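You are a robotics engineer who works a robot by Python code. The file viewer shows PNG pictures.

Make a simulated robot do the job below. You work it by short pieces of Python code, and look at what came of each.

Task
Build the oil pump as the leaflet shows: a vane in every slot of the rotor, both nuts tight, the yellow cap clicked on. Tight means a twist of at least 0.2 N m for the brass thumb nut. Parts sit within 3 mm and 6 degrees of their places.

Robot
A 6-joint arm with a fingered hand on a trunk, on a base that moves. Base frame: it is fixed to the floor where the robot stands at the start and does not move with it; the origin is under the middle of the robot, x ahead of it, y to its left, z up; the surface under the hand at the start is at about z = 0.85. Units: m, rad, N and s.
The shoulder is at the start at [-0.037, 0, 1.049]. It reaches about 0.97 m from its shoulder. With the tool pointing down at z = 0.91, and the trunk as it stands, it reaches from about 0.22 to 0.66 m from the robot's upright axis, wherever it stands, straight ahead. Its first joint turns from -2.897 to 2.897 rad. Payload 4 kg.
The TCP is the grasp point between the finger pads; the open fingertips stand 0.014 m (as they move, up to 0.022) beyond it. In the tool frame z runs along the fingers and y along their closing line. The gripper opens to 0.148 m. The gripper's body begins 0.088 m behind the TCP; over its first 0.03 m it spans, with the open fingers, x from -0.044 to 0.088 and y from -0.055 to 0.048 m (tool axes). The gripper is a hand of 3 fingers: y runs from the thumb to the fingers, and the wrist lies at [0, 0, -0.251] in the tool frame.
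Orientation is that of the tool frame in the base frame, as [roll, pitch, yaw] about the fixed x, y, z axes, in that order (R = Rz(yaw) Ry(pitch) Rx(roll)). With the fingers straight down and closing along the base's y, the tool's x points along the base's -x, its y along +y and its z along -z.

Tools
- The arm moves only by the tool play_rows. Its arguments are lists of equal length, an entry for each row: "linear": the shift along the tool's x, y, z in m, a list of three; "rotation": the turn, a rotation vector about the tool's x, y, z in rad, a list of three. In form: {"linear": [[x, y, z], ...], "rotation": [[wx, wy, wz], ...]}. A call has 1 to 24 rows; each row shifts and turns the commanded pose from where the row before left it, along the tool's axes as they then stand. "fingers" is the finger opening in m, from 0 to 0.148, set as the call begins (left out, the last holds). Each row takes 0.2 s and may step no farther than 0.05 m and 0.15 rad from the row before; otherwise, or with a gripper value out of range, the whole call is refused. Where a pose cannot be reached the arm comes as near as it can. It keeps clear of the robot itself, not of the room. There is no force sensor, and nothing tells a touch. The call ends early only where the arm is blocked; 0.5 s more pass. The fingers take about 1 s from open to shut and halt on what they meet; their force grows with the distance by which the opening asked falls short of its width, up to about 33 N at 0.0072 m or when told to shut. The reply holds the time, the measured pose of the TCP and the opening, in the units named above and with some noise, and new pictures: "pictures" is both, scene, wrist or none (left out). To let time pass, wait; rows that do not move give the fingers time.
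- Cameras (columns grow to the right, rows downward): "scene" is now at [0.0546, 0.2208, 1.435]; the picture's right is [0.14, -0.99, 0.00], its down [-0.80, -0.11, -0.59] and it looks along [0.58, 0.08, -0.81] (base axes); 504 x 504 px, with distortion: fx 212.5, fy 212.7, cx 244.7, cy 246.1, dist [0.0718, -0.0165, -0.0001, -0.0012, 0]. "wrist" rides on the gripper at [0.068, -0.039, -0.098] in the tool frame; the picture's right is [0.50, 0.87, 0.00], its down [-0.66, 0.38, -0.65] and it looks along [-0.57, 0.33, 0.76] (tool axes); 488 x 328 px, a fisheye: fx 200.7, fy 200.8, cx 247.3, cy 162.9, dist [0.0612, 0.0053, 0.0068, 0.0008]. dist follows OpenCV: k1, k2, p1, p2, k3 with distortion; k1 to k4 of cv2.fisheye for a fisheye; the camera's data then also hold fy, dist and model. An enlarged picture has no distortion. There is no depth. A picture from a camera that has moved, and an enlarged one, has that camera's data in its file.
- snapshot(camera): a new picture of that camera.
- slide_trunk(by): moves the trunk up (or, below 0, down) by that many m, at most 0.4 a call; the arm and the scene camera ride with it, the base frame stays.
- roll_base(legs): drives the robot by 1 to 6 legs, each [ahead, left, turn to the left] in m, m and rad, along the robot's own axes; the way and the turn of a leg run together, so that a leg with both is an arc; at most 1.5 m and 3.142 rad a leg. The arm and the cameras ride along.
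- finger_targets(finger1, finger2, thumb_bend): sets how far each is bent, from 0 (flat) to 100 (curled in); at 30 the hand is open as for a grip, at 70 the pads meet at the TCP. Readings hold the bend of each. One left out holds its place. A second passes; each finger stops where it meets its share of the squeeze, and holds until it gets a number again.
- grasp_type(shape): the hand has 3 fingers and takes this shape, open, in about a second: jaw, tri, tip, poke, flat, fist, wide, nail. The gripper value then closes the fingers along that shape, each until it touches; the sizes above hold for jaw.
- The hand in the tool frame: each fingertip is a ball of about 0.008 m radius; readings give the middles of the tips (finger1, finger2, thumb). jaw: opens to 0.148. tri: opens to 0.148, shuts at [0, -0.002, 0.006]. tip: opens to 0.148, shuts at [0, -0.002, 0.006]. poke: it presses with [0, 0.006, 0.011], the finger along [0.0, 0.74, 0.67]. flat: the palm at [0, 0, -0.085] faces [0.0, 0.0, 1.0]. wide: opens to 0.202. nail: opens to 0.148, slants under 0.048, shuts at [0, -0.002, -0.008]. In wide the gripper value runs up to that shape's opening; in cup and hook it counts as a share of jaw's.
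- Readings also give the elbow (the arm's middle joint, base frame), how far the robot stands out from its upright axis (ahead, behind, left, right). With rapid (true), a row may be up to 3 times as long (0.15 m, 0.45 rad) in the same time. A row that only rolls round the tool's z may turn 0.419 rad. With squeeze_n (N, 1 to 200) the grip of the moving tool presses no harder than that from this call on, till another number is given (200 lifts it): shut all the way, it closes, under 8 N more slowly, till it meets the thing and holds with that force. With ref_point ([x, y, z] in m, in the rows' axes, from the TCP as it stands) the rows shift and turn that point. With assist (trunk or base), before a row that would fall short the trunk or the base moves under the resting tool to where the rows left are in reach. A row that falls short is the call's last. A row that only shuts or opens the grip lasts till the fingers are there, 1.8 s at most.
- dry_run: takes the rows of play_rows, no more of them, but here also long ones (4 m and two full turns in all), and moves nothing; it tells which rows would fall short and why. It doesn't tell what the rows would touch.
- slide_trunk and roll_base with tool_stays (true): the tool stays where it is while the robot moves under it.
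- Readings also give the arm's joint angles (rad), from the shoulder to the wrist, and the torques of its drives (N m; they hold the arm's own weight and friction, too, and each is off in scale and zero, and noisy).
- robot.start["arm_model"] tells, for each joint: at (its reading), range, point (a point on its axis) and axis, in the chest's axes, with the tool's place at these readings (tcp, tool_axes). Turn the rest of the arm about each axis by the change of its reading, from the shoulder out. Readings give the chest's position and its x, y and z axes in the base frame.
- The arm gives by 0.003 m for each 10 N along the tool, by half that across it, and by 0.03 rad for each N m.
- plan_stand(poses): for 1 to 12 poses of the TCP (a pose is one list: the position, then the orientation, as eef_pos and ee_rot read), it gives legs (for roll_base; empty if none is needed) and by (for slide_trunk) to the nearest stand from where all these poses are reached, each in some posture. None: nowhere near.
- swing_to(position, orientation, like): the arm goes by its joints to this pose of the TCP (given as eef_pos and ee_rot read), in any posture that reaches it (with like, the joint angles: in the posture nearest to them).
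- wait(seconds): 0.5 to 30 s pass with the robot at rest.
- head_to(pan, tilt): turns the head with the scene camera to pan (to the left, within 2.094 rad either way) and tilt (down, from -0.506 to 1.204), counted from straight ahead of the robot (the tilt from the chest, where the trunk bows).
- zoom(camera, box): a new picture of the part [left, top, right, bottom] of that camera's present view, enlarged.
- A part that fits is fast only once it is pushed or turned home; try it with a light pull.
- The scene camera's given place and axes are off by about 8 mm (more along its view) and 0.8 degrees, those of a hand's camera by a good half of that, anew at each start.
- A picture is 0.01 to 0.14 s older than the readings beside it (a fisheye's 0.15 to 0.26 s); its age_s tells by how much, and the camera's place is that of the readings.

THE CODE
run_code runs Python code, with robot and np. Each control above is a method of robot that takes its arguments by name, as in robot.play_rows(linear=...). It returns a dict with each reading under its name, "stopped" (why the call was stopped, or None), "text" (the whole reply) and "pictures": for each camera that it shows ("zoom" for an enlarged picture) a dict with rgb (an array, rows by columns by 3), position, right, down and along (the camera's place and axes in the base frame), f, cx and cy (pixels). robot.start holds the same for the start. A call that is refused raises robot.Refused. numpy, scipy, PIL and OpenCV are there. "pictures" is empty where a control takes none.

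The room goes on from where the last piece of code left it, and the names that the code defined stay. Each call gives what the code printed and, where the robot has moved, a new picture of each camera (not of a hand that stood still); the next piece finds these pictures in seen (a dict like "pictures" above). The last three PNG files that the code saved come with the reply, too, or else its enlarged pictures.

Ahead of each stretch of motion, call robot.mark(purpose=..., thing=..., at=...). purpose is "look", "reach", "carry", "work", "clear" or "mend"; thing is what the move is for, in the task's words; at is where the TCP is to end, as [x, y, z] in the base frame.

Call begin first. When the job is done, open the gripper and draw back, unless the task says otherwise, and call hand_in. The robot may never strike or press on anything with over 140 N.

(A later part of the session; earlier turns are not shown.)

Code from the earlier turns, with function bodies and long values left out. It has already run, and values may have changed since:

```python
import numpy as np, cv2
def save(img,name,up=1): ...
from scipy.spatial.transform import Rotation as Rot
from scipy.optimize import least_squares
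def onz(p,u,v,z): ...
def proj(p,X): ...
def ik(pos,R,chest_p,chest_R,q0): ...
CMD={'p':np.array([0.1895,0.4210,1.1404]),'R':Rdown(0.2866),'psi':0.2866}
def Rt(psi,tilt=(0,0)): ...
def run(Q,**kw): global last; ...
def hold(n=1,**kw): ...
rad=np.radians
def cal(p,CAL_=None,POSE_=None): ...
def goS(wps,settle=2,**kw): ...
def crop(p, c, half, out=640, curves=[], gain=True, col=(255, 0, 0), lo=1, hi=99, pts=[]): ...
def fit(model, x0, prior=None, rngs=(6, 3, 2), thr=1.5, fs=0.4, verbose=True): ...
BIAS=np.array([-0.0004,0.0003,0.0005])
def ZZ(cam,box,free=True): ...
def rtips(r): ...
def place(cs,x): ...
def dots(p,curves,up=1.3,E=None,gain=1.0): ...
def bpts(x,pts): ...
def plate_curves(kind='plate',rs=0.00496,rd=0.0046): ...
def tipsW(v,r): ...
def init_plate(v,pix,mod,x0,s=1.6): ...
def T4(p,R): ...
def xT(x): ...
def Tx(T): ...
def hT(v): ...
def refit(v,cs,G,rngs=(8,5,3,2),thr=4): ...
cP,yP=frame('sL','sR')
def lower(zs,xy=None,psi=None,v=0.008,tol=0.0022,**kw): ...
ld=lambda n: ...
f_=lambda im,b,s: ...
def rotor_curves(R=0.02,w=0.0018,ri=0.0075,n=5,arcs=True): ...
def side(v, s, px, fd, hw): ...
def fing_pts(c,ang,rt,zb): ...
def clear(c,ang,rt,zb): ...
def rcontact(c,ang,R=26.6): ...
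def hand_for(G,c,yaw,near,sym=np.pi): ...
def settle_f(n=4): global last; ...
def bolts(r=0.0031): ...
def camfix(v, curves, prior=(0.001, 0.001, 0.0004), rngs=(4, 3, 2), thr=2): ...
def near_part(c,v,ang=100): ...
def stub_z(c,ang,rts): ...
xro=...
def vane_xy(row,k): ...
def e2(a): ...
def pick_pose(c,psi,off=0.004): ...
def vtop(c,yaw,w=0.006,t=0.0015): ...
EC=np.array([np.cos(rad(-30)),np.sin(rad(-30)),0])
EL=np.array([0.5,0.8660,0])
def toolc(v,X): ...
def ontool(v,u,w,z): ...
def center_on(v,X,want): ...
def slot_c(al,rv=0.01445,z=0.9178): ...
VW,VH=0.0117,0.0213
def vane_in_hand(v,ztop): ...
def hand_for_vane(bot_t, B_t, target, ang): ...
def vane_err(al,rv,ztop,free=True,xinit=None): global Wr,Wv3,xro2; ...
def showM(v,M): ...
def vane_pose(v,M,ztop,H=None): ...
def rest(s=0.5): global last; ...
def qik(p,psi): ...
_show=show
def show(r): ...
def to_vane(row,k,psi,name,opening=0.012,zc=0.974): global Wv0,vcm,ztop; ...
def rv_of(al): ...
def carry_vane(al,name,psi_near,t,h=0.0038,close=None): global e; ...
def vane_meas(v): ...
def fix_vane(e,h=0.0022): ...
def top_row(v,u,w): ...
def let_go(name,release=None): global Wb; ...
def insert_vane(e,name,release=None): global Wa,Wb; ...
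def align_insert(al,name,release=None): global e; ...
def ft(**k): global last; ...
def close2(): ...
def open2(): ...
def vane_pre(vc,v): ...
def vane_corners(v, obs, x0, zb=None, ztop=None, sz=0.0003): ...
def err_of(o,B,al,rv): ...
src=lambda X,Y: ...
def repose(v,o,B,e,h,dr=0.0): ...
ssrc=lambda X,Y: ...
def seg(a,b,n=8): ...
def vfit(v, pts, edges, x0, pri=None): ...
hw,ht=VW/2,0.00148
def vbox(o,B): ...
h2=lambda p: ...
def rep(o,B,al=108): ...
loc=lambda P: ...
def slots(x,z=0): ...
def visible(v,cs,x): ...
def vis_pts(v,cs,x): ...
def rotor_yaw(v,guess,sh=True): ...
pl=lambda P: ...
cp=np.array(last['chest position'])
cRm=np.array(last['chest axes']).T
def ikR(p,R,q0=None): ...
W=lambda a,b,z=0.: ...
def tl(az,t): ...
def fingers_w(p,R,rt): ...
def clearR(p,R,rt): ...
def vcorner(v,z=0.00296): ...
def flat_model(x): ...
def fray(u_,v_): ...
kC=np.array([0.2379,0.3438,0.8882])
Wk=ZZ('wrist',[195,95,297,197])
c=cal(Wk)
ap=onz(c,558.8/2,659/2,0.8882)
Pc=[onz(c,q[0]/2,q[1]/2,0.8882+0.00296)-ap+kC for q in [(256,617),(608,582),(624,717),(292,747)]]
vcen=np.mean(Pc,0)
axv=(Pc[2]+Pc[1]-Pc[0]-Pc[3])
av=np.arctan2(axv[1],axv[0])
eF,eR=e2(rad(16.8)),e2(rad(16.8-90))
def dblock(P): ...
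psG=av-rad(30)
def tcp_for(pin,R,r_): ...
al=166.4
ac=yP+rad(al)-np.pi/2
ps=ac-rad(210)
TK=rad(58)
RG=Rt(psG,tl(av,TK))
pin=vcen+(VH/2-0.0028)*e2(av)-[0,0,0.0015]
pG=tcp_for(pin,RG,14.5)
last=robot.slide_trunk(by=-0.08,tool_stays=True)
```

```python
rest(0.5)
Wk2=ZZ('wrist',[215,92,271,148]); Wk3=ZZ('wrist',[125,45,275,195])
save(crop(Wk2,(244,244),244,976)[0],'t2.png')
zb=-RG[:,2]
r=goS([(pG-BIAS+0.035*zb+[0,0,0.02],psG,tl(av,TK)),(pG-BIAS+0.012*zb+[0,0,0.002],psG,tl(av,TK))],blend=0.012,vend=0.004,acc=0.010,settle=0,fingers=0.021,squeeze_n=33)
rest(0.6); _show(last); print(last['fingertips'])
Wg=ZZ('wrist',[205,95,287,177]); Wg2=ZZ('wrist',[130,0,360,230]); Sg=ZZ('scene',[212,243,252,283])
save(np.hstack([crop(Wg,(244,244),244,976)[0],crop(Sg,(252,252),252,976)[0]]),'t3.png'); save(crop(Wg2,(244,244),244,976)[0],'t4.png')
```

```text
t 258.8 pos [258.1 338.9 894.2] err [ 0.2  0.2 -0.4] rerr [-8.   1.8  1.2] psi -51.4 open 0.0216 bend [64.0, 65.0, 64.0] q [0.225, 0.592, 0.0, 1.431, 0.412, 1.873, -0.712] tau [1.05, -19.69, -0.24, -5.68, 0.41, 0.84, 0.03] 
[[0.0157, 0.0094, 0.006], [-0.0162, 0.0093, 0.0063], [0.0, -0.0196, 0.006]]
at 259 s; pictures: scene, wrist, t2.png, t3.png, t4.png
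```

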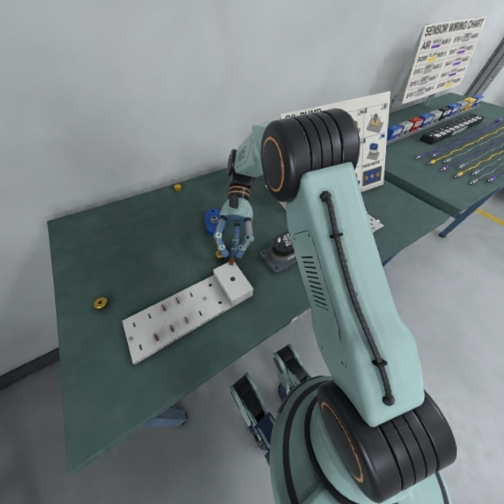

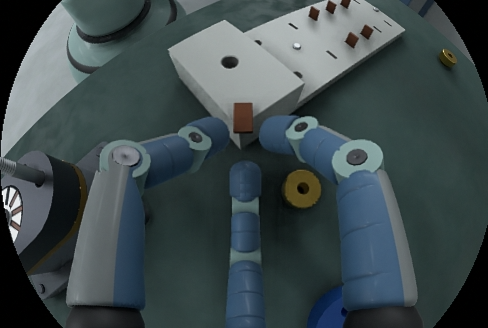

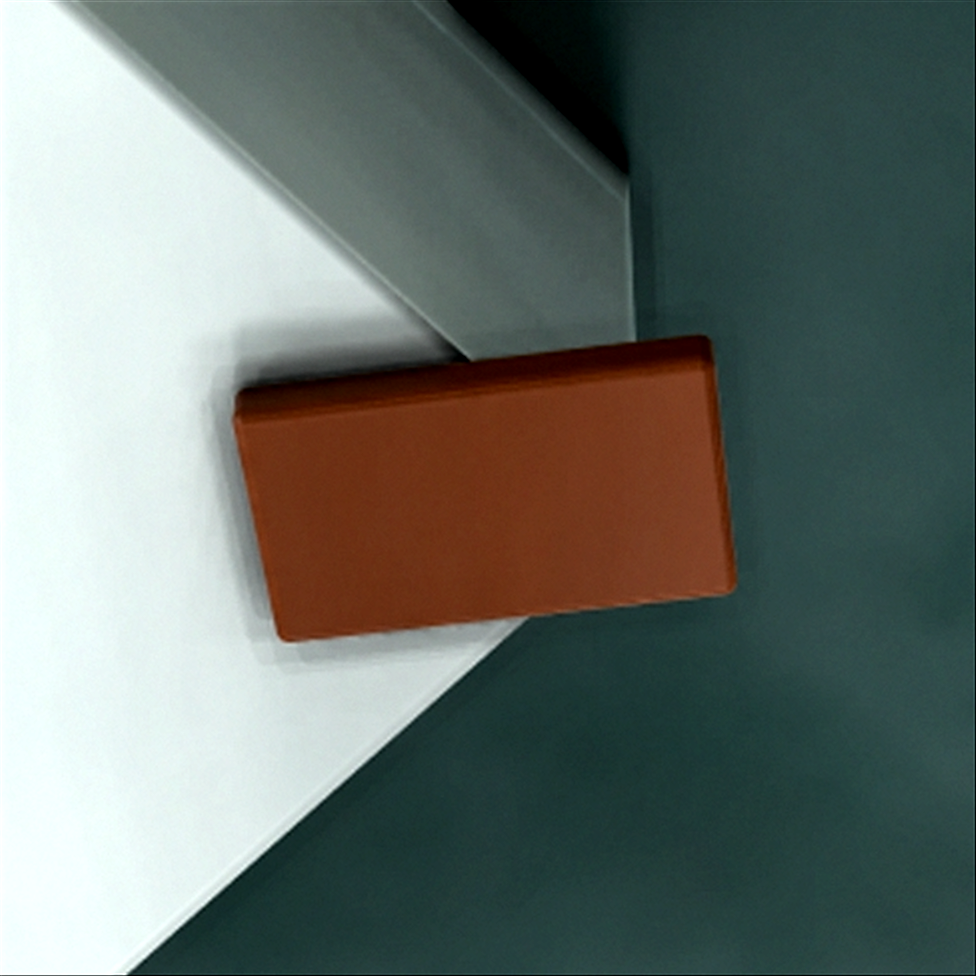

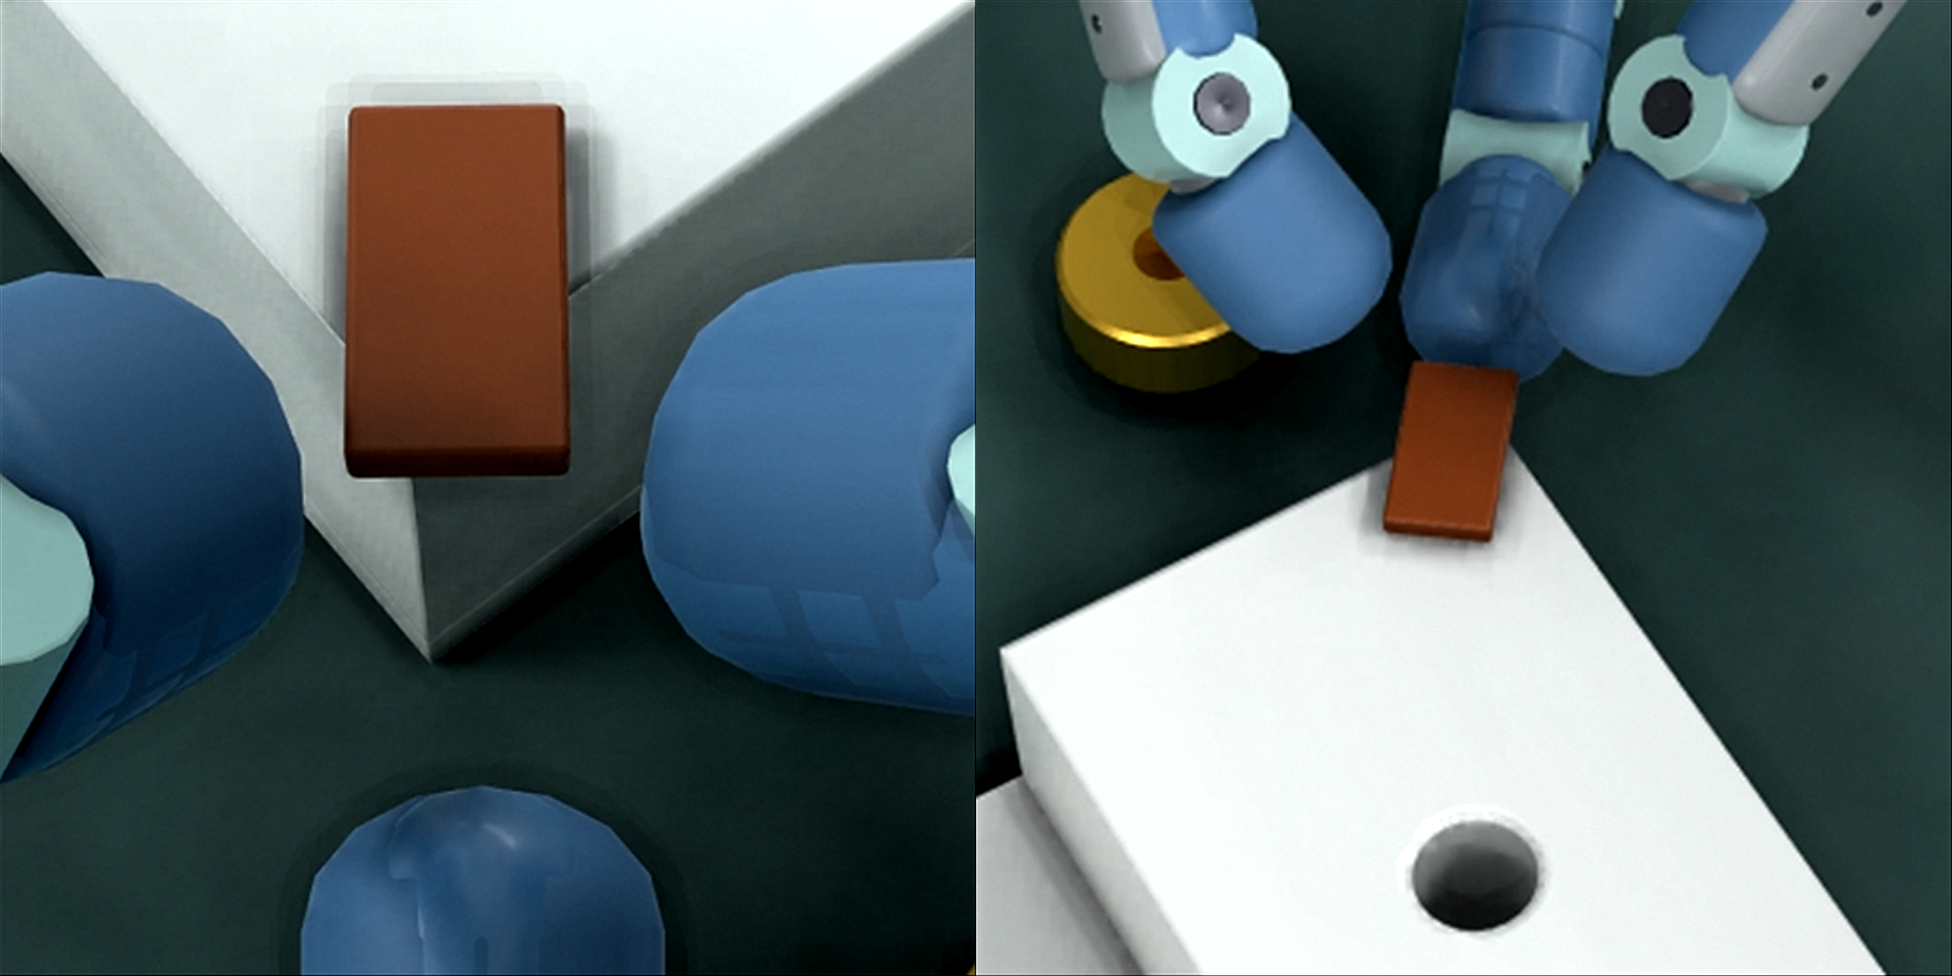

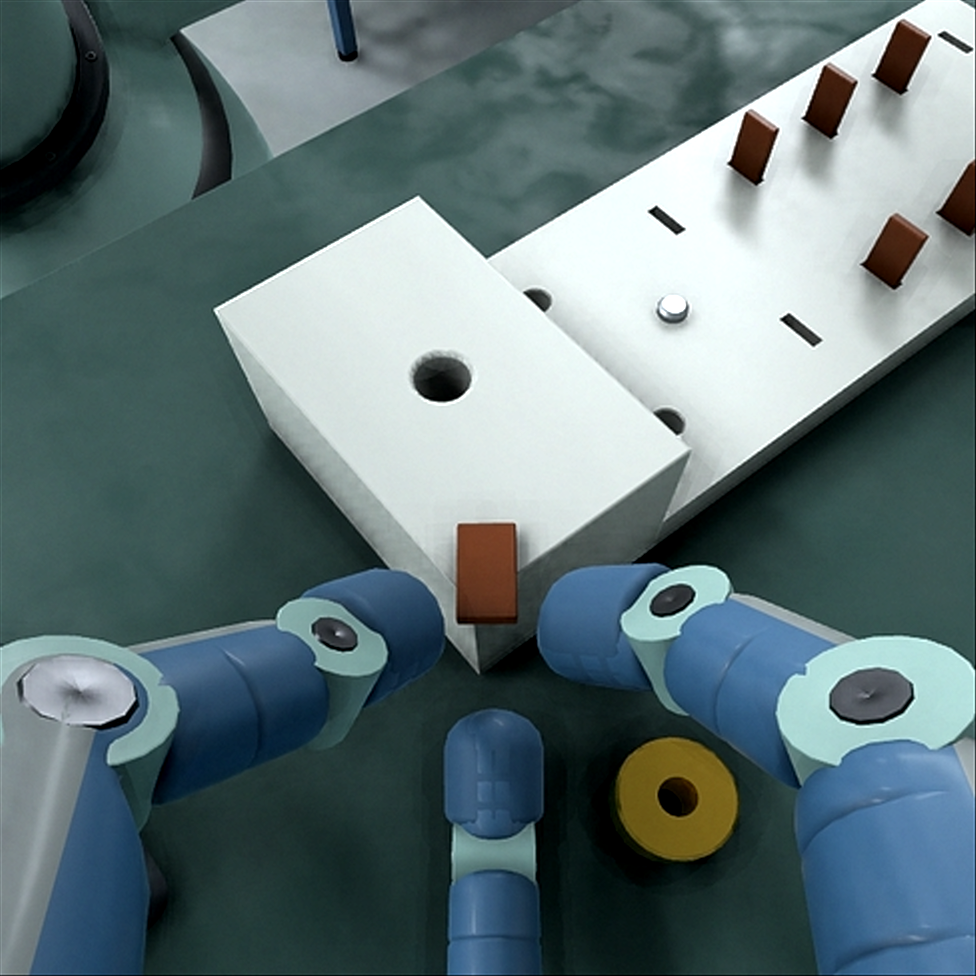

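```python
def blk(x,sel=(0,1,2,3)):
    t=np.linspace(0,1,25)
    seg=lambda a,b,t0=0.06,t1=0.94:np.outer(1-(t0+(t1-t0)*t),a)+np.outer(t0+(t1-t0)*t,b)
    A,B_,C_,D=np.array([[0,0],[-0.1,0],[-0.1,0.06],[0,0.06]])
    cs=[seg(A,B_,0.25),seg(B_,C_),seg(C_,D,0.06,0.35),seg(A,D,0.25)]
    return place([cs[i] for i in sel],x)
xb0=np.r_[kC,rad(16.8)]
for v in (Wk3,Wg2):
    xb,E=fit(lambda x:[(v,c,0) for c in blk(x)],xb0,prior=[0.003,0.003,0.003,0.02],rngs=(6,4,3,2),thr=3)
def flat_sil(x,side):
    t=np.linspace(-0.75,0.75,14); a,b=VH/2,VW/2
    return place([np.c_[t*a,0*t+b],np.c_[t*a,0*t-b],np.c_[0*t-a,t*b],np.c_[0*t+a,t*b,0*t-0.00296]],x)
xv,E=fit(lambda x:[(Wg,c,0) for c in flat_sil(x,0)],np.r_[vcen,av],prior=[0.003,0.003,0.003,0.05],rngs=(16,8,4,2),thr=3)
xv2,E=fit(lambda x:[(Wg,c,0) for c in flat_sil(x,0)],np.r_[xv[:2],xb[2]+0.00296,xv[3]],prior=[0.003,0.003,0.00001,0.05],rngs=(8,4,2),thr=3)
save(np.hstack([crop(Wg2,(244,200),200,900,curves=blk(xb))[0],crop(Wg,(230,150),130,900,curves=flat_sil(xv2,0))[0]]),'t2.png')
for t in last['fingertips']:
    P=Wg['tp']+Wg['tR']@np.array(t)-xv2[:3]; print((np.array([P@e2(xv2[3]),P@e2(xv2[3]+np.pi/2),P[2]])*1e3).round(1))
```

```text
n 100 inl 1.0 med 0.16 x [236.8  342.   888.43 289.31] sd [0.04 0.09 0.06 0.97]
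n 99 inl 0.99 med 0.13 x [237.54 342.93 888.37 290.26] sd [0.07 0.1  0.07 1.42]
n 42 inl 1.0 med 0.17 x [ 232.35  348.39  890.62 -372.14] sd [0.06 0.02 0.11 2.26]
n 43 inl 0.58 med 0.36 x [ 232.72  348.3   891.32 -373.01] sd [0.02 0.01 0.01 2.46]
[17.3 16.7  7.4]
[ 31.7   0.5 -16. ]
[ 16.8 -16.3   8.4]
at 259 s; pictures: t2.png
```

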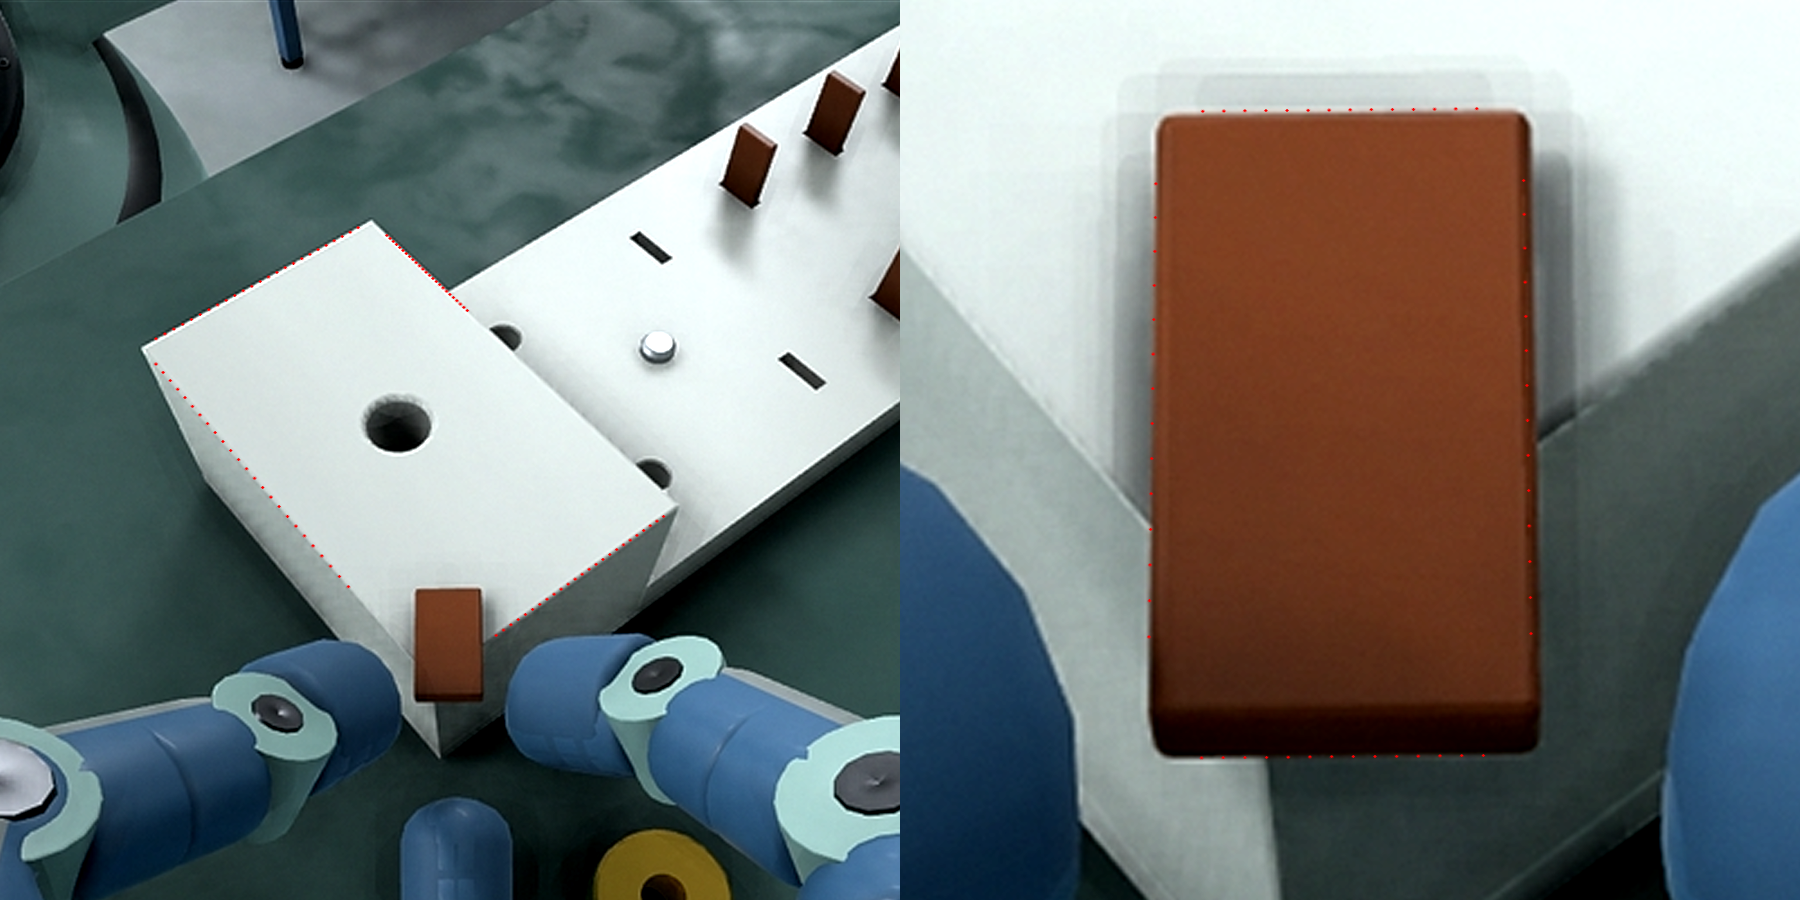

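```python
av=xv2[3]; pg=CMD['p']-0.0101*e2(av)-0.0002*e2(av+np.pi/2)-[0,0,0.0076]
r=goS([(pg,psG,CMD['tilt'])],v=0.005,vend=0.002,vstart=0.004,settle=0); rest(0.6); _show(last); print(last['fingertips'])
Wg=ZZ('wrist',[205,95,287,177]); Wg2=ZZ('wrist',[130,0,360,230]); Sg=ZZ('scene',[212,243,252,283])
xb,E=fit(lambda x:[(Wg2,c,0) for c in blk(x)],xb,prior=[0.003,0.003,0.003,0.02],rngs=(6,4,3,2),thr=3)
xv2,E=fit(lambda x:[(Wg,c,0) for c in flat_sil(x,0)],np.r_[xv2[:2],xb[2]+0.0027,xv2[3]],prior=[0.003,0.003,0.00001,0.05],rngs=(12,8,4,2),thr=3); xv2[2]=xb[2]+0.00296
for t in last['fingertips']:
    P=Wg['tp']+Wg['tR']@np.array(t)-xv2[:3]; print((np.array([P@e2(xv2[3]),P@e2(xv2[3]+np.pi/2),P[2]])*1e3).round(1))
save(np.hstack([crop(Wg,(244,244),244,976,curves=flat_sil(xv2,0))[0],crop(Sg,(252,252),252,976)[0]]),'t3.png')
```

```text
t 260.4 pos [249.1 341.8 885.6] err [ 0.7 -0.4 -1.4] rerr [-5.5  3.5  2. ] psi -51.4 open 0.0216 bend [64.0, 65.0, 64.0] q [0.218, 0.581, 0.0, 1.477, 0.412, 1.838, -0.719] tau [0.9, -19.13, -0.26, -5.55, 0.39, 0.83, 0.03] 
[[0.0157, 0.0094, 0.006], [-0.0162, 0.0093, 0.0063], [0.0, -0.0196, 0.006]]
n 98 inl 0.98 med 0.14 x [236.97 342.79 887.88 291.84] sd [0.06 0.09 0.06 1.31]
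n 46 inl 0.74 med 0.33 x [ 232.04  348.13  890.58 -369.04] sd [0.01 0.01 0.01 2.09]
[ 7.7 16.6 -0.5]
[ 22.    0.4 -24. ]
[  7.1 -16.4   0.4]
at 260 s; pictures: scene, wrist, t3.png
```

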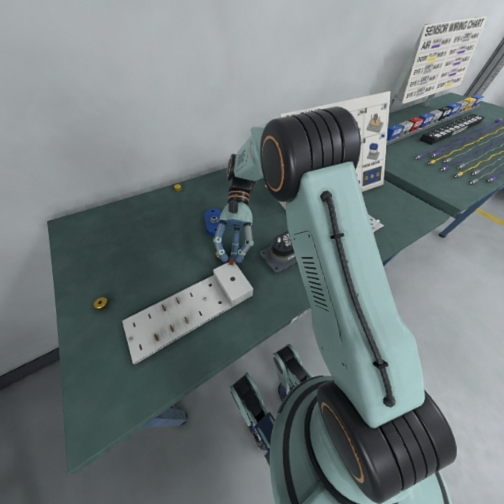

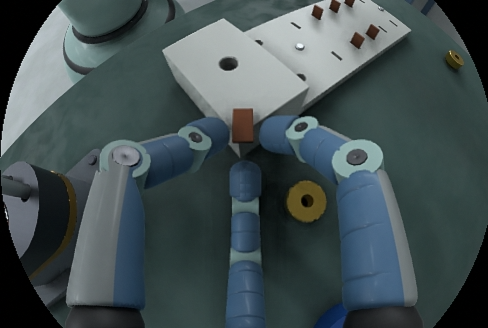

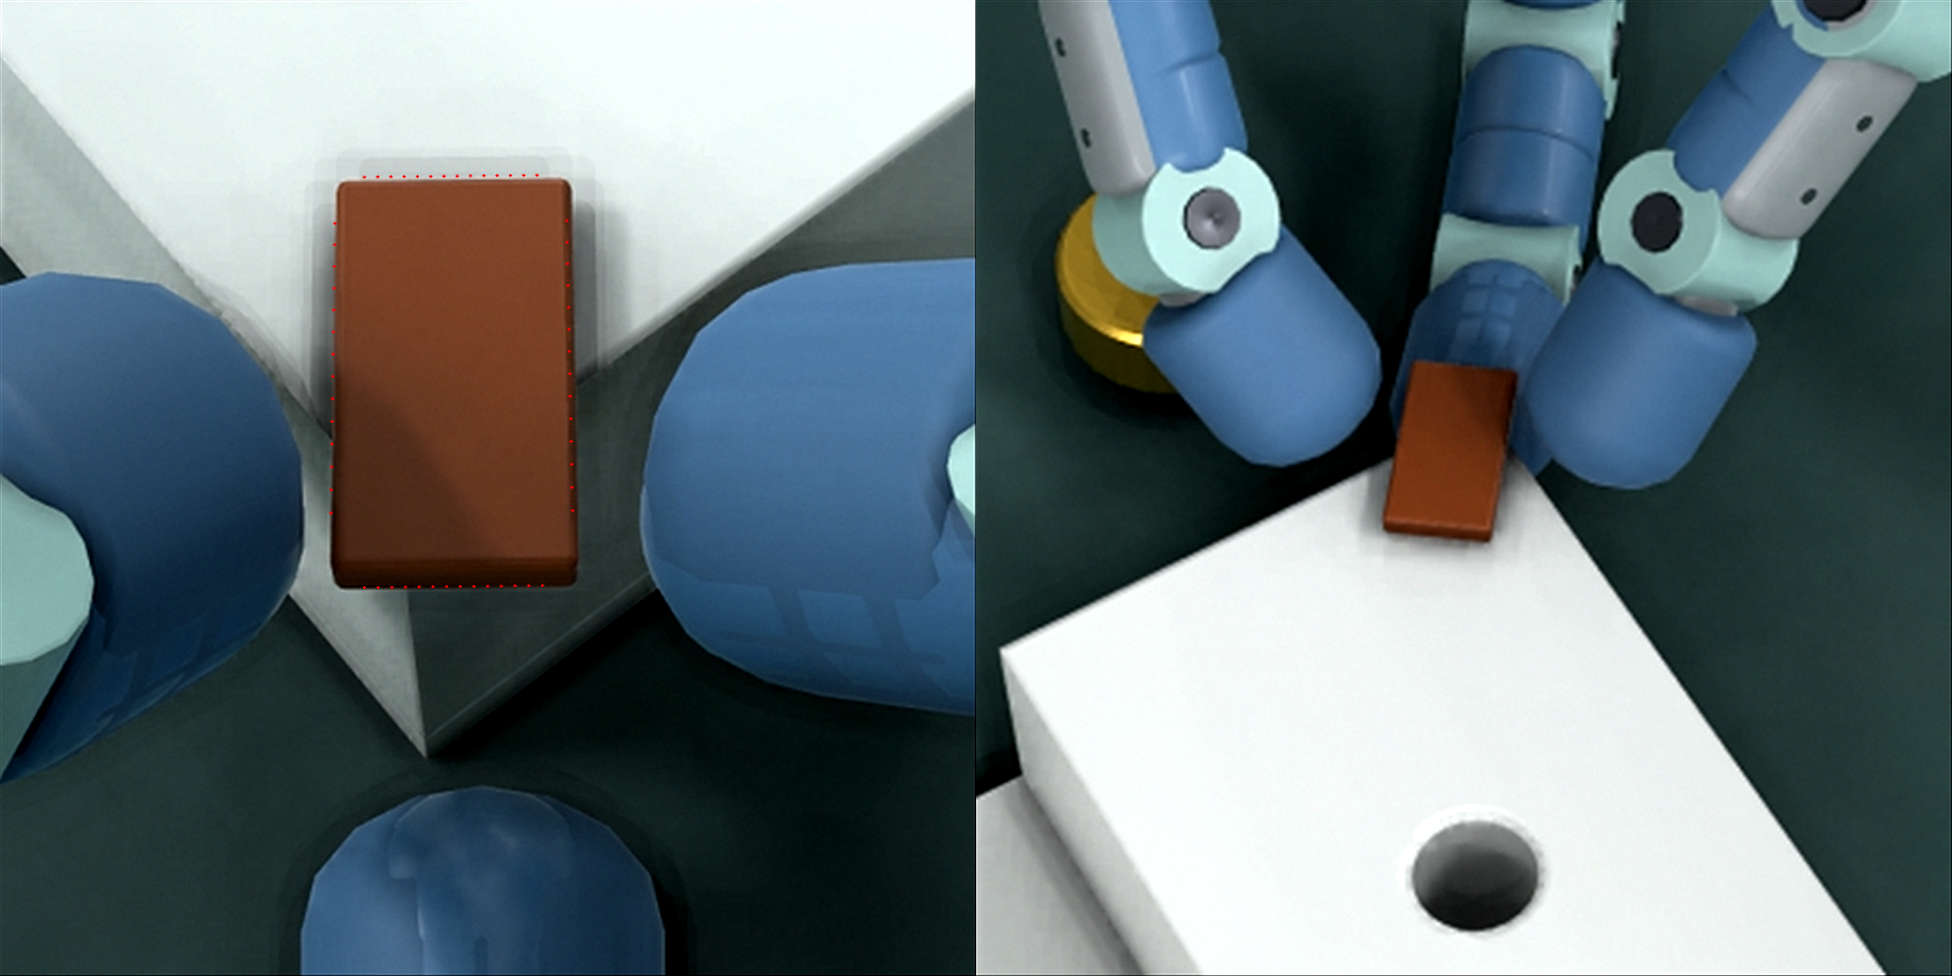

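```python
pg=CMD['p']-0.0008*e2(av+np.pi/2)+[0,0,0.0003]
r=run(np.array([np.r_[pg,psG,CMD['tilt']]]))
r=hold(3,fingers=0.009,squeeze_n=5); print(last['fingertips'],last['opening'])
r=run(np.array([np.r_[pg+[0,0,z],psG,CMD['tilt']] for z in (0.0015,0.004)])); rest(0.5); _show(last); print(last['fingertips'])
Wg=ZZ('wrist',[205,95,287,177]); Sg=ZZ('scene',[212,243,252,283])
save(np.hstack([crop(Wg,(244,244),244,976)[0],crop(Sg,(252,252),252,976)[0]]),'t3.png')
```

```text
[[0.0105, 0.0076, 0.0051], [-0.0055, 0.004, 0.0016], [0.0002, -0.0127, 0.0047]] 0.0135
t 263.3 pos [248.  341.9 891.4] err [-0.1  0.4  0.1] rerr [-5.5  3.5  2. ] psi -51.4 open 0.013 bend [67.0, 72.0, 66.0] q [0.22, 0.574, 0.0, 1.477, 0.412, 1.845, -0.719] tau [0.96, -19.23, -0.29, -5.34, 0.38, 0.85, 0.02] 
[[0.0113, 0.0075, 0.0055], [-0.006, 0.0033, 0.0019], [0.0002, -0.0127, 0.0047]]
at 263 s; pictures: scene, wrist, t3.png
```

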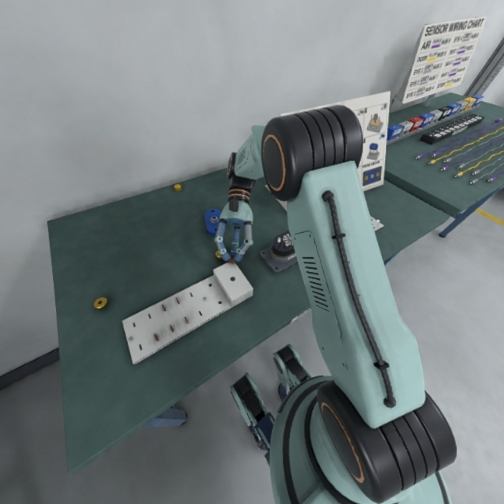

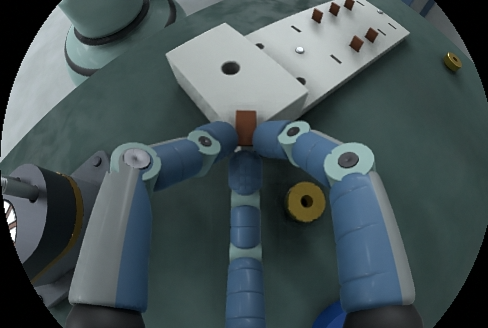

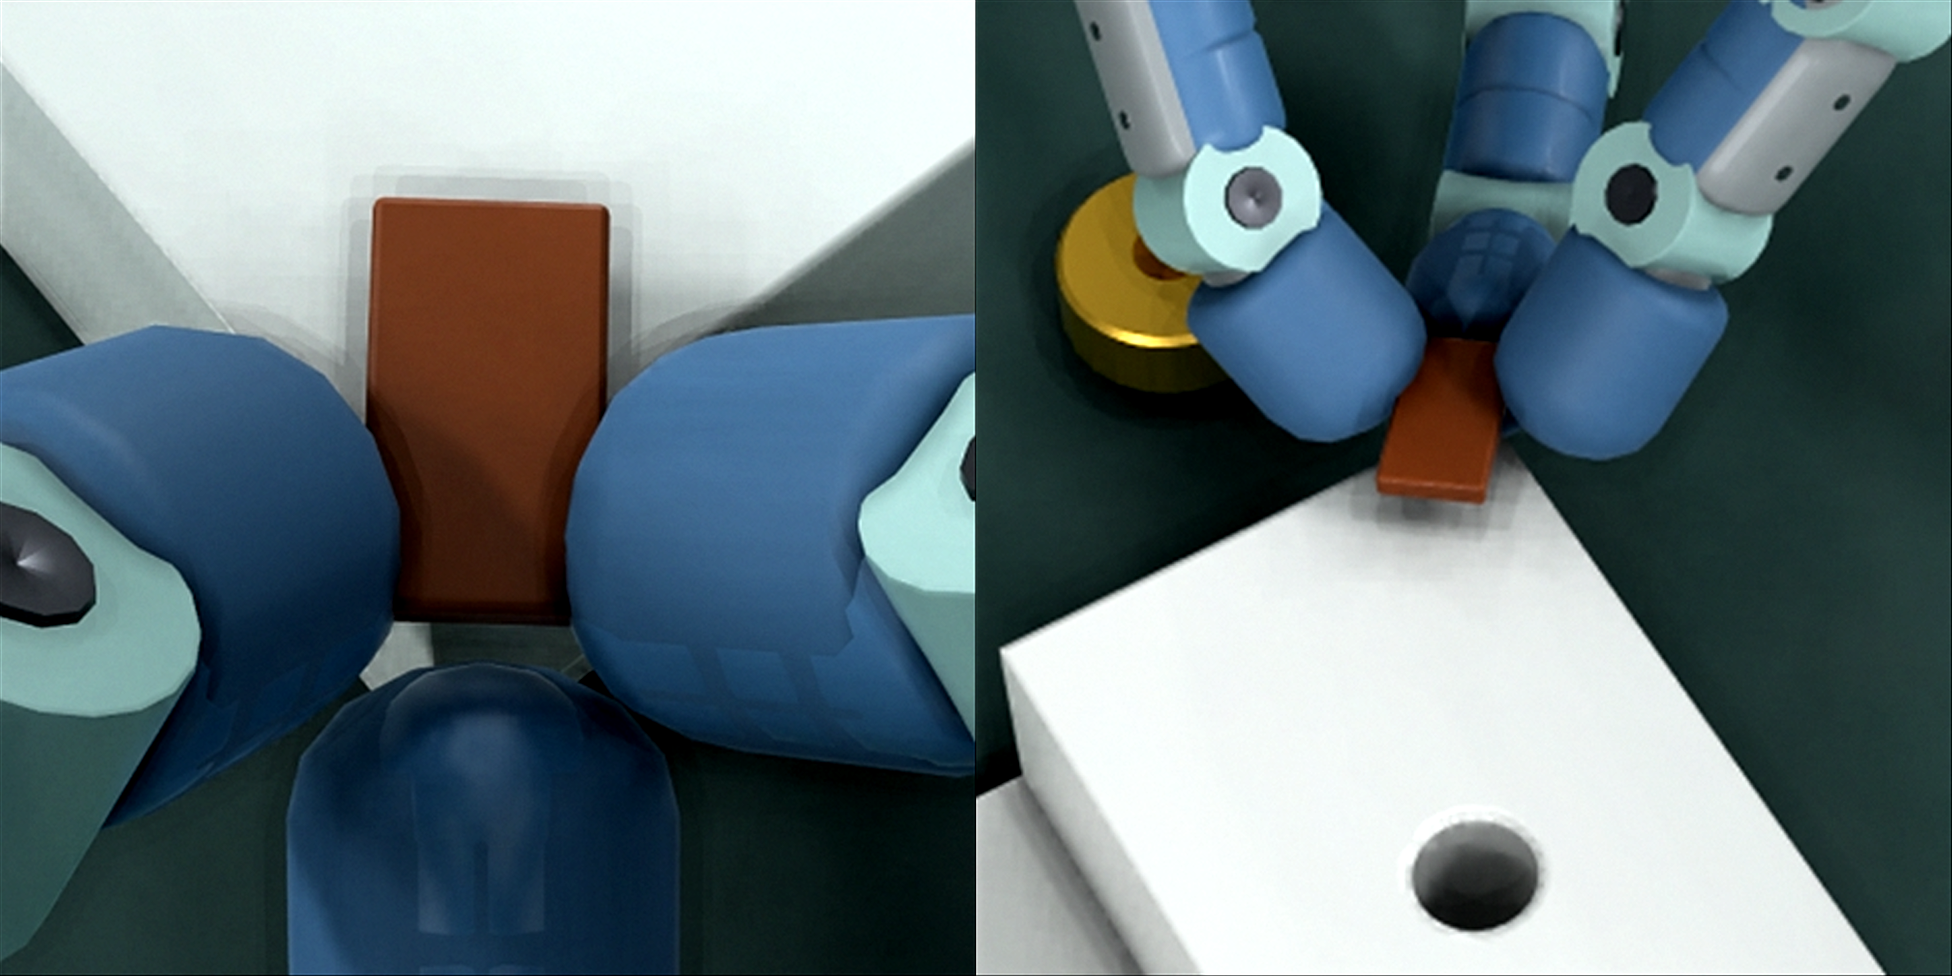

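```python
Wg2=ZZ('wrist',[130,0,360,230])
xb,E=fit(lambda x:[(Wg2,c,0) for c in blk(x)],xb,prior=[0.003,0.003,0.003,0.02],rngs=(6,4,3,2),thr=3)
def shift_cam(v,curves,rngs=(25,12,6,3)):
    c0=cal(v)
    mk=lambda x:dict(c0,position=c0['position']+x[0]*c0['right']+x[1]*c0['down'])
    x,E=fit(lambda x:[(v,c,0,mk(x)) for c in curves],np.zeros(2),prior=[0.005,0.005],rngs=rngs,thr=2); return mk(x)
bc=blk(xb); cS=shift_cam(Sg,[bc[0][:12],bc[3][3:],place([np.c_[np.linspace(-0.04,-0.005,15),np.full(15,0.06)]],xb)[0]])
def vfit2(obs,x0,v,pri=None):
    # obs: list of (cam,kind,...) ; pose in the tool frame of view v; local axes: x width (EL), y thickness (towards camera side), z length (down)
    B0=np.stack([EL,EC,[0,0,1]],1); B0[:,0]*=np.sign(np.linalg.det(B0))
    def fr(x): return v['tp']+v['tR']@(x[0]*EC+x[1]*EL+[0,0,x[2]]), v['tR']@B0@Rot.from_rotvec([x[3],0,0]).as_matrix()@Rot.from_rotvec([0,x[4],x[5]]).as_matrix()
    def f(x):
        o,B=fr(x); r=[]
        for c,a,b,q,s in obs:
            A,Bq=proj(c,np.array([o+B@np.array(a),o+B@np.array(b)])); d=(Bq-A)/np.linalg.norm(Bq-A); r.append(((np.array(q)-A)@[-d[1],d[0]])/s)
        if pri is not None: r+=list(pri(o,B,x))
        return r
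    s=least_squares(f,x0,x_scale=[1e-3]*3+[0.05]*3); o,B=fr(s.x); sd=np.sqrt(np.diag(np.linalg.pinv(s.jac.T@s.jac)))
    print('x',(s.x*1e3).round(1),'sd',(sd*1e3).round(1),'res',np.round(s.fun,1)); return s.x,o,B
print(np.linalg.det(np.stack([EL,EC,[0,0,1]],1)))
def cropc(v,c,cen,half,out,curves):
    im,M=crop(v,cen,half,out)
    for cu in curves:
        for q in proj(c,cu)@M[:,:2].T+M[:,2]: cv2.circle(im,(int(q[0]*16),int(q[1]*16)),14,(0,255,0),-1,cv2.LINE_AA,4)
    return im
save(np.hstack([crop(Wg,(244,205),122,976)[0],cropc(Sg,cS,(244,220),61,976,bc)]),'t3.png')
```

```text
n 98 inl 0.96 med 0.14 x [237.01 343.63 888.18 290.13] sd [0.07 0.1  0.07 1.44]
n 49 inl 0.92 med 0.13 x [-0.23  0.92] sd [0.02 0.02]
-0.9999779996773238
at 263 s; pictures: t3.png
```

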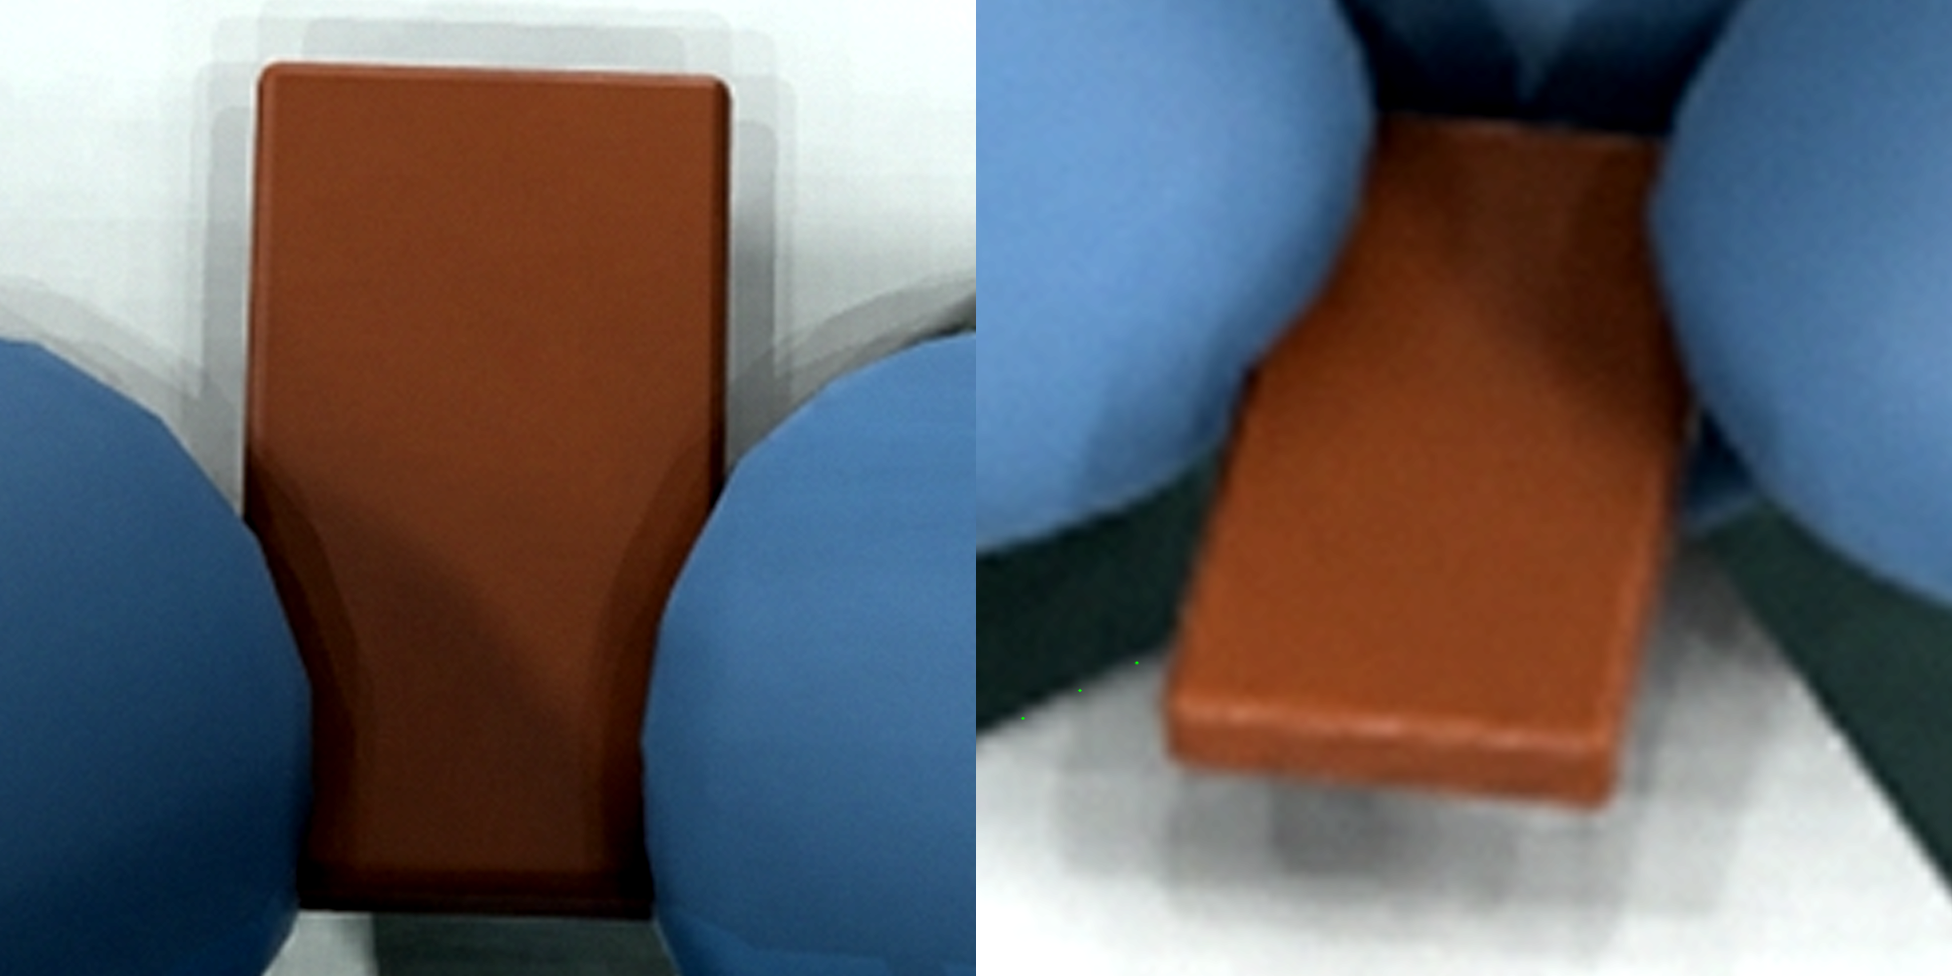

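```python
cW=cal(Wg); wq=lambda X,Y:(244+(X-488)/4,205+(Y-488)/4); sq=lambda X,Y:(244+(X-976-488)/8,220+(Y-488)/8)
b_=0.0001
def E_(kind):
    return dict(Bt=((-hw,ht-b_,VH-b_),(hw,ht-b_,VH-b_)),Bb=((-hw,-ht+b_,VH-b_),(hw,-ht+b_,VH-b_)),At=((-hw,ht-b_,b_),(hw,ht-b_,b_)),Ab=((-hw,-ht+b_,b_),(hw,-ht+b_,b_)),
      Lt=((hw,ht-3*b_,0),(hw,ht-3*b_,VH)),Lb=((hw-b_,-ht+b_,0),(hw-b_,-ht+b_,VH)),Rt=((-hw,ht-3*b_,0),(-hw,ht-3*b_,VH)),Rb=((-hw+b_,-ht+b_,0),(-hw+b_,-ht+b_,VH)))[kind]
obsW=[(cW,*E_(k),wq(*q),0.3) for k,q in [('Bt',(300,61)),('Bt',(700,74)),('Lt',(258,100)),('Lt',(244,500)),('Rt',(731,110)),('Rt',(725,440)),('Ab',(320,911)),('Ab',(640,919))]]
obsS=[(cS,*E_(k),sq(*q),0.7) for k,q in [('At',(1400,118)),('At',(1640,138)),('Bb',(1200,772)),('Bb',(1590,808)),('Bt',(1230,705)),('Bt',(1570,738)),('Rt',(1172,650)),('Rt',(1235,400)),('Lb',(1622,750)),('Lb',(1690,440))]]
x0=np.r_[0.005,0.0007,0.003,-0.6,0,0]
xh,o,B=vfit2(obsW+obsS,x0,Wg); print(np.degrees(xh[3:]))
xh2,o2,B2=vfit2(obsW,xh,Wg)
for t in last['fingertips']: print('tip in vane',(B.T@(Wg['tp']+Wg['tR']@np.array(t)-o)*1e3).round(1))
```

```text
x [   3.4    0.8    4.5 -716.2  -31.5   22.5] sd [ 0.1  0.   0.1  6.7  2.6 10. ] res [ 1.8  2.  -3.7 -3.8  4.3  4.6 -3.1 -1.8 -0.9 -1.9  2.9  1.7  3.2  2.5 -1.6 -0.7 -3.  -1.4]
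[-41.0366  -1.8066   1.2871]
x [   5.5    0.8    1.7 -641.7  -28.8   22.4] sd [ 0.3  0.   0.4 12.5  3.  10.3] res [ 0.1 -0.3 -0.6  0.3  0.8 -0.5 -0.3  0.5]
tip in vane [-11.3   1.6   2.8]
tip in vane [ 0.5 -6.1 -8.7]
tip in vane [11.8  1.9  1.8]
at 263 s; pictures: none, as the robot has not moved
```

```python
cs_=place([np.array([[VH/2,0,0],[-VH/2,0,-0.00296],[-VH/2,0,0]])],np.r_[xv2[:3]+(xb[:3]-[0.23697,0.34279,0.88788]),xv2[3]])[0]
print(proj(cS,cs_)*976/504+[976,0]); print(Sg['position'],Sg['f'],cS['position'])
print(proj(cS,place([np.array([[0,0.06,0],[-0.05,0.03,0]])],xb)[0])*976/504+[976,0])
save(cropc(Sg,cS,(252,252),252,976,bc+[np.array([o2+B2@np.array([a*hw,b*ht,c_*VH]) for a in (-1,1) for b in (-1,1) for c_ in (0,1)])]),'t3.png')
```

```text
[[1463.8502  362.3183]
 [1436.3734  536.3438]
 [1435.4267  521.2291]]
[-0.0907  0.4081  1.3616] 2682.4 [-0.0889  0.4057  1.3627]
[[1000.4848  647.2413]
 [1474.5637  871.1988]]
at 263 s; pictures: t3.png
```

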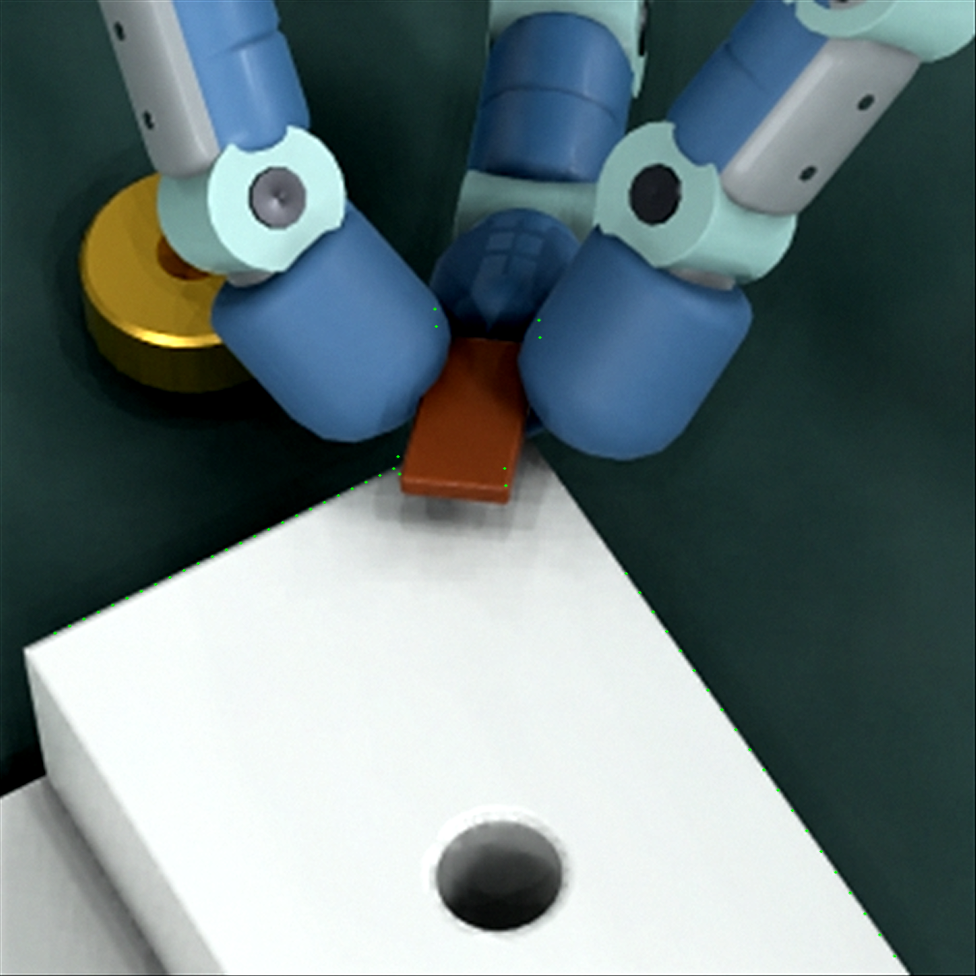

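```python
VW0,VH0=VW,VH
def mkobs(c,lst,qf,s): return [(c,*E_(k),qf(*q),s) for k,q in lst]
lW=[('Bt',(300,61)),('Bt',(700,74)),('Lt',(258,100)),('Lt',(244,500)),('Rt',(731,110)),('Rt',(725,440)),('Ab',(320,911)),('Ab',(640,919))]
lS=[('At',(1400,118)),('At',(1640,138)),('Bb',(1200,772)),('Bb',(1590,808)),('Bt',(1230,705)),('Bt',(1570,738)),('Rt',(1172,650)),('Rt',(1235,400)),('Lb',(1622,750)),('Lb',(1690,440))]
cS['position']=cS['position']-0.00025*cS['down']
for w_,h_ in ((0.0119,0.0215),(0.012,0.0215),(0.012,0.0216),(0.0121,0.0217)):
    hw,VH=w_/2,h_
    xh,o,B=vfit2(mkobs(cW,lW,wq,0.3)+mkobs(cS,lS,sq,0.7),x0,Wg); print(w_,h_,np.degrees(xh[3:]))
hw,VH=0.006,0.0216
xh,o,B=vfit2(mkobs(cW,lW,wq,0.3)+mkobs(cS,lS,sq,0.7),x0,Wg)
for t in last['fingertips']: print('tip in vane',(B.T@(Wg['tp']+Wg['tR']@np.array(t)-o)*1e3).round(1))
VH=VH0; VH1=0.0216
oT=Wg['tR'].T@(o-Wg['tp']); BT=Wg['tR'].T@B
```

```text
x [   3.7    0.8    4.1 -690.   -28.5   29.6] sd [0.1 0.  0.1 6.2 2.7 9.5] res [ 0.1  0.5 -0.2 -0.6  1.4  0.6 -0.8  0.3 -0.  -0.7  0.5 -0.2  0.5  0.1 -1.7 -1.3 -1.8 -0.7]
0.0119 0.0215 [-39.5331  -1.6346   1.6935]
x [   3.7    0.8    4.1 -690.8  -27.4   33.1] sd [0.1 0.  0.1 6.2 2.7 9.5] res [ 0.1  0.7  1.5  0.7  0.  -1.2 -0.8  0.2 -0.4 -1.   0.2 -0.4  0.2 -0.  -1.9 -1.6 -1.4 -0.4]
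0.012 0.0215 [-39.5826  -1.5694   1.8985]
x [   3.7    0.8    4.  -679.   -27.1   33.6] sd [0.1 0.  0.1 6.  2.7 9.3] res [-0.6  0.   1.4  0.7  0.2 -1.2 -0.   1.   0.4 -0.2 -0.5 -1.  -0.7 -0.8 -1.8 -1.6 -1.3 -0.5]
0.012 0.0216 [-38.9065  -1.5506   1.9225]
x [   3.8    0.8    3.9 -667.7  -25.4   38.3] sd [0.1 0.  0.1 5.8 2.7 9.1] res [-1.1 -0.3  2.9  2.  -1.  -3.   0.6  1.6  0.9  0.5 -1.5 -1.8 -1.8 -1.8 -1.9 -2.  -0.8 -0.2]
0.0121 0.0217 [-38.2582  -1.4581   2.1945]
x [   3.7    0.8    4.  -679.   -27.1   33.6] sd [0.1 0.  0.1 6.  2.7 9.3] res [-0.6  0.   1.4  0.7  0.2 -1.2 -0.   1.   0.4 -0.2 -0.5 -1.  -0.7 -0.8 -1.8 -1.6 -1.3 -0.5]
tip in vane [-11.2   1.2   2.9]
tip in vane [ 0.5 -7.  -8.3]
tip in vane [11.8  1.3  2. ]
at 263 s; pictures: none, as the robot has not moved
```

```python
hw,VHt=0.005965,0.0215
Wg_,Sg_=Wg,Sg; rest(1.0); print(last['fingertips'])
Wg=ZZ('wrist',[205,95,287,177]); Sg=ZZ('scene',[212,243,252,283])
save(np.vstack([np.hstack([crop(a,(244,205),122,700)[0],crop(b,(244,220),61,700)[0]]) for a,b in ((Wg_,Sg_),(Wg,Sg))]),'t3.png')
```

```text
[[0.0113, 0.0075, 0.0055], [-0.006, 0.0033, 0.0019], [0.0002, -0.0127, 0.0047]]
at 264 s; pictures: scene, wrist, t3.png
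```

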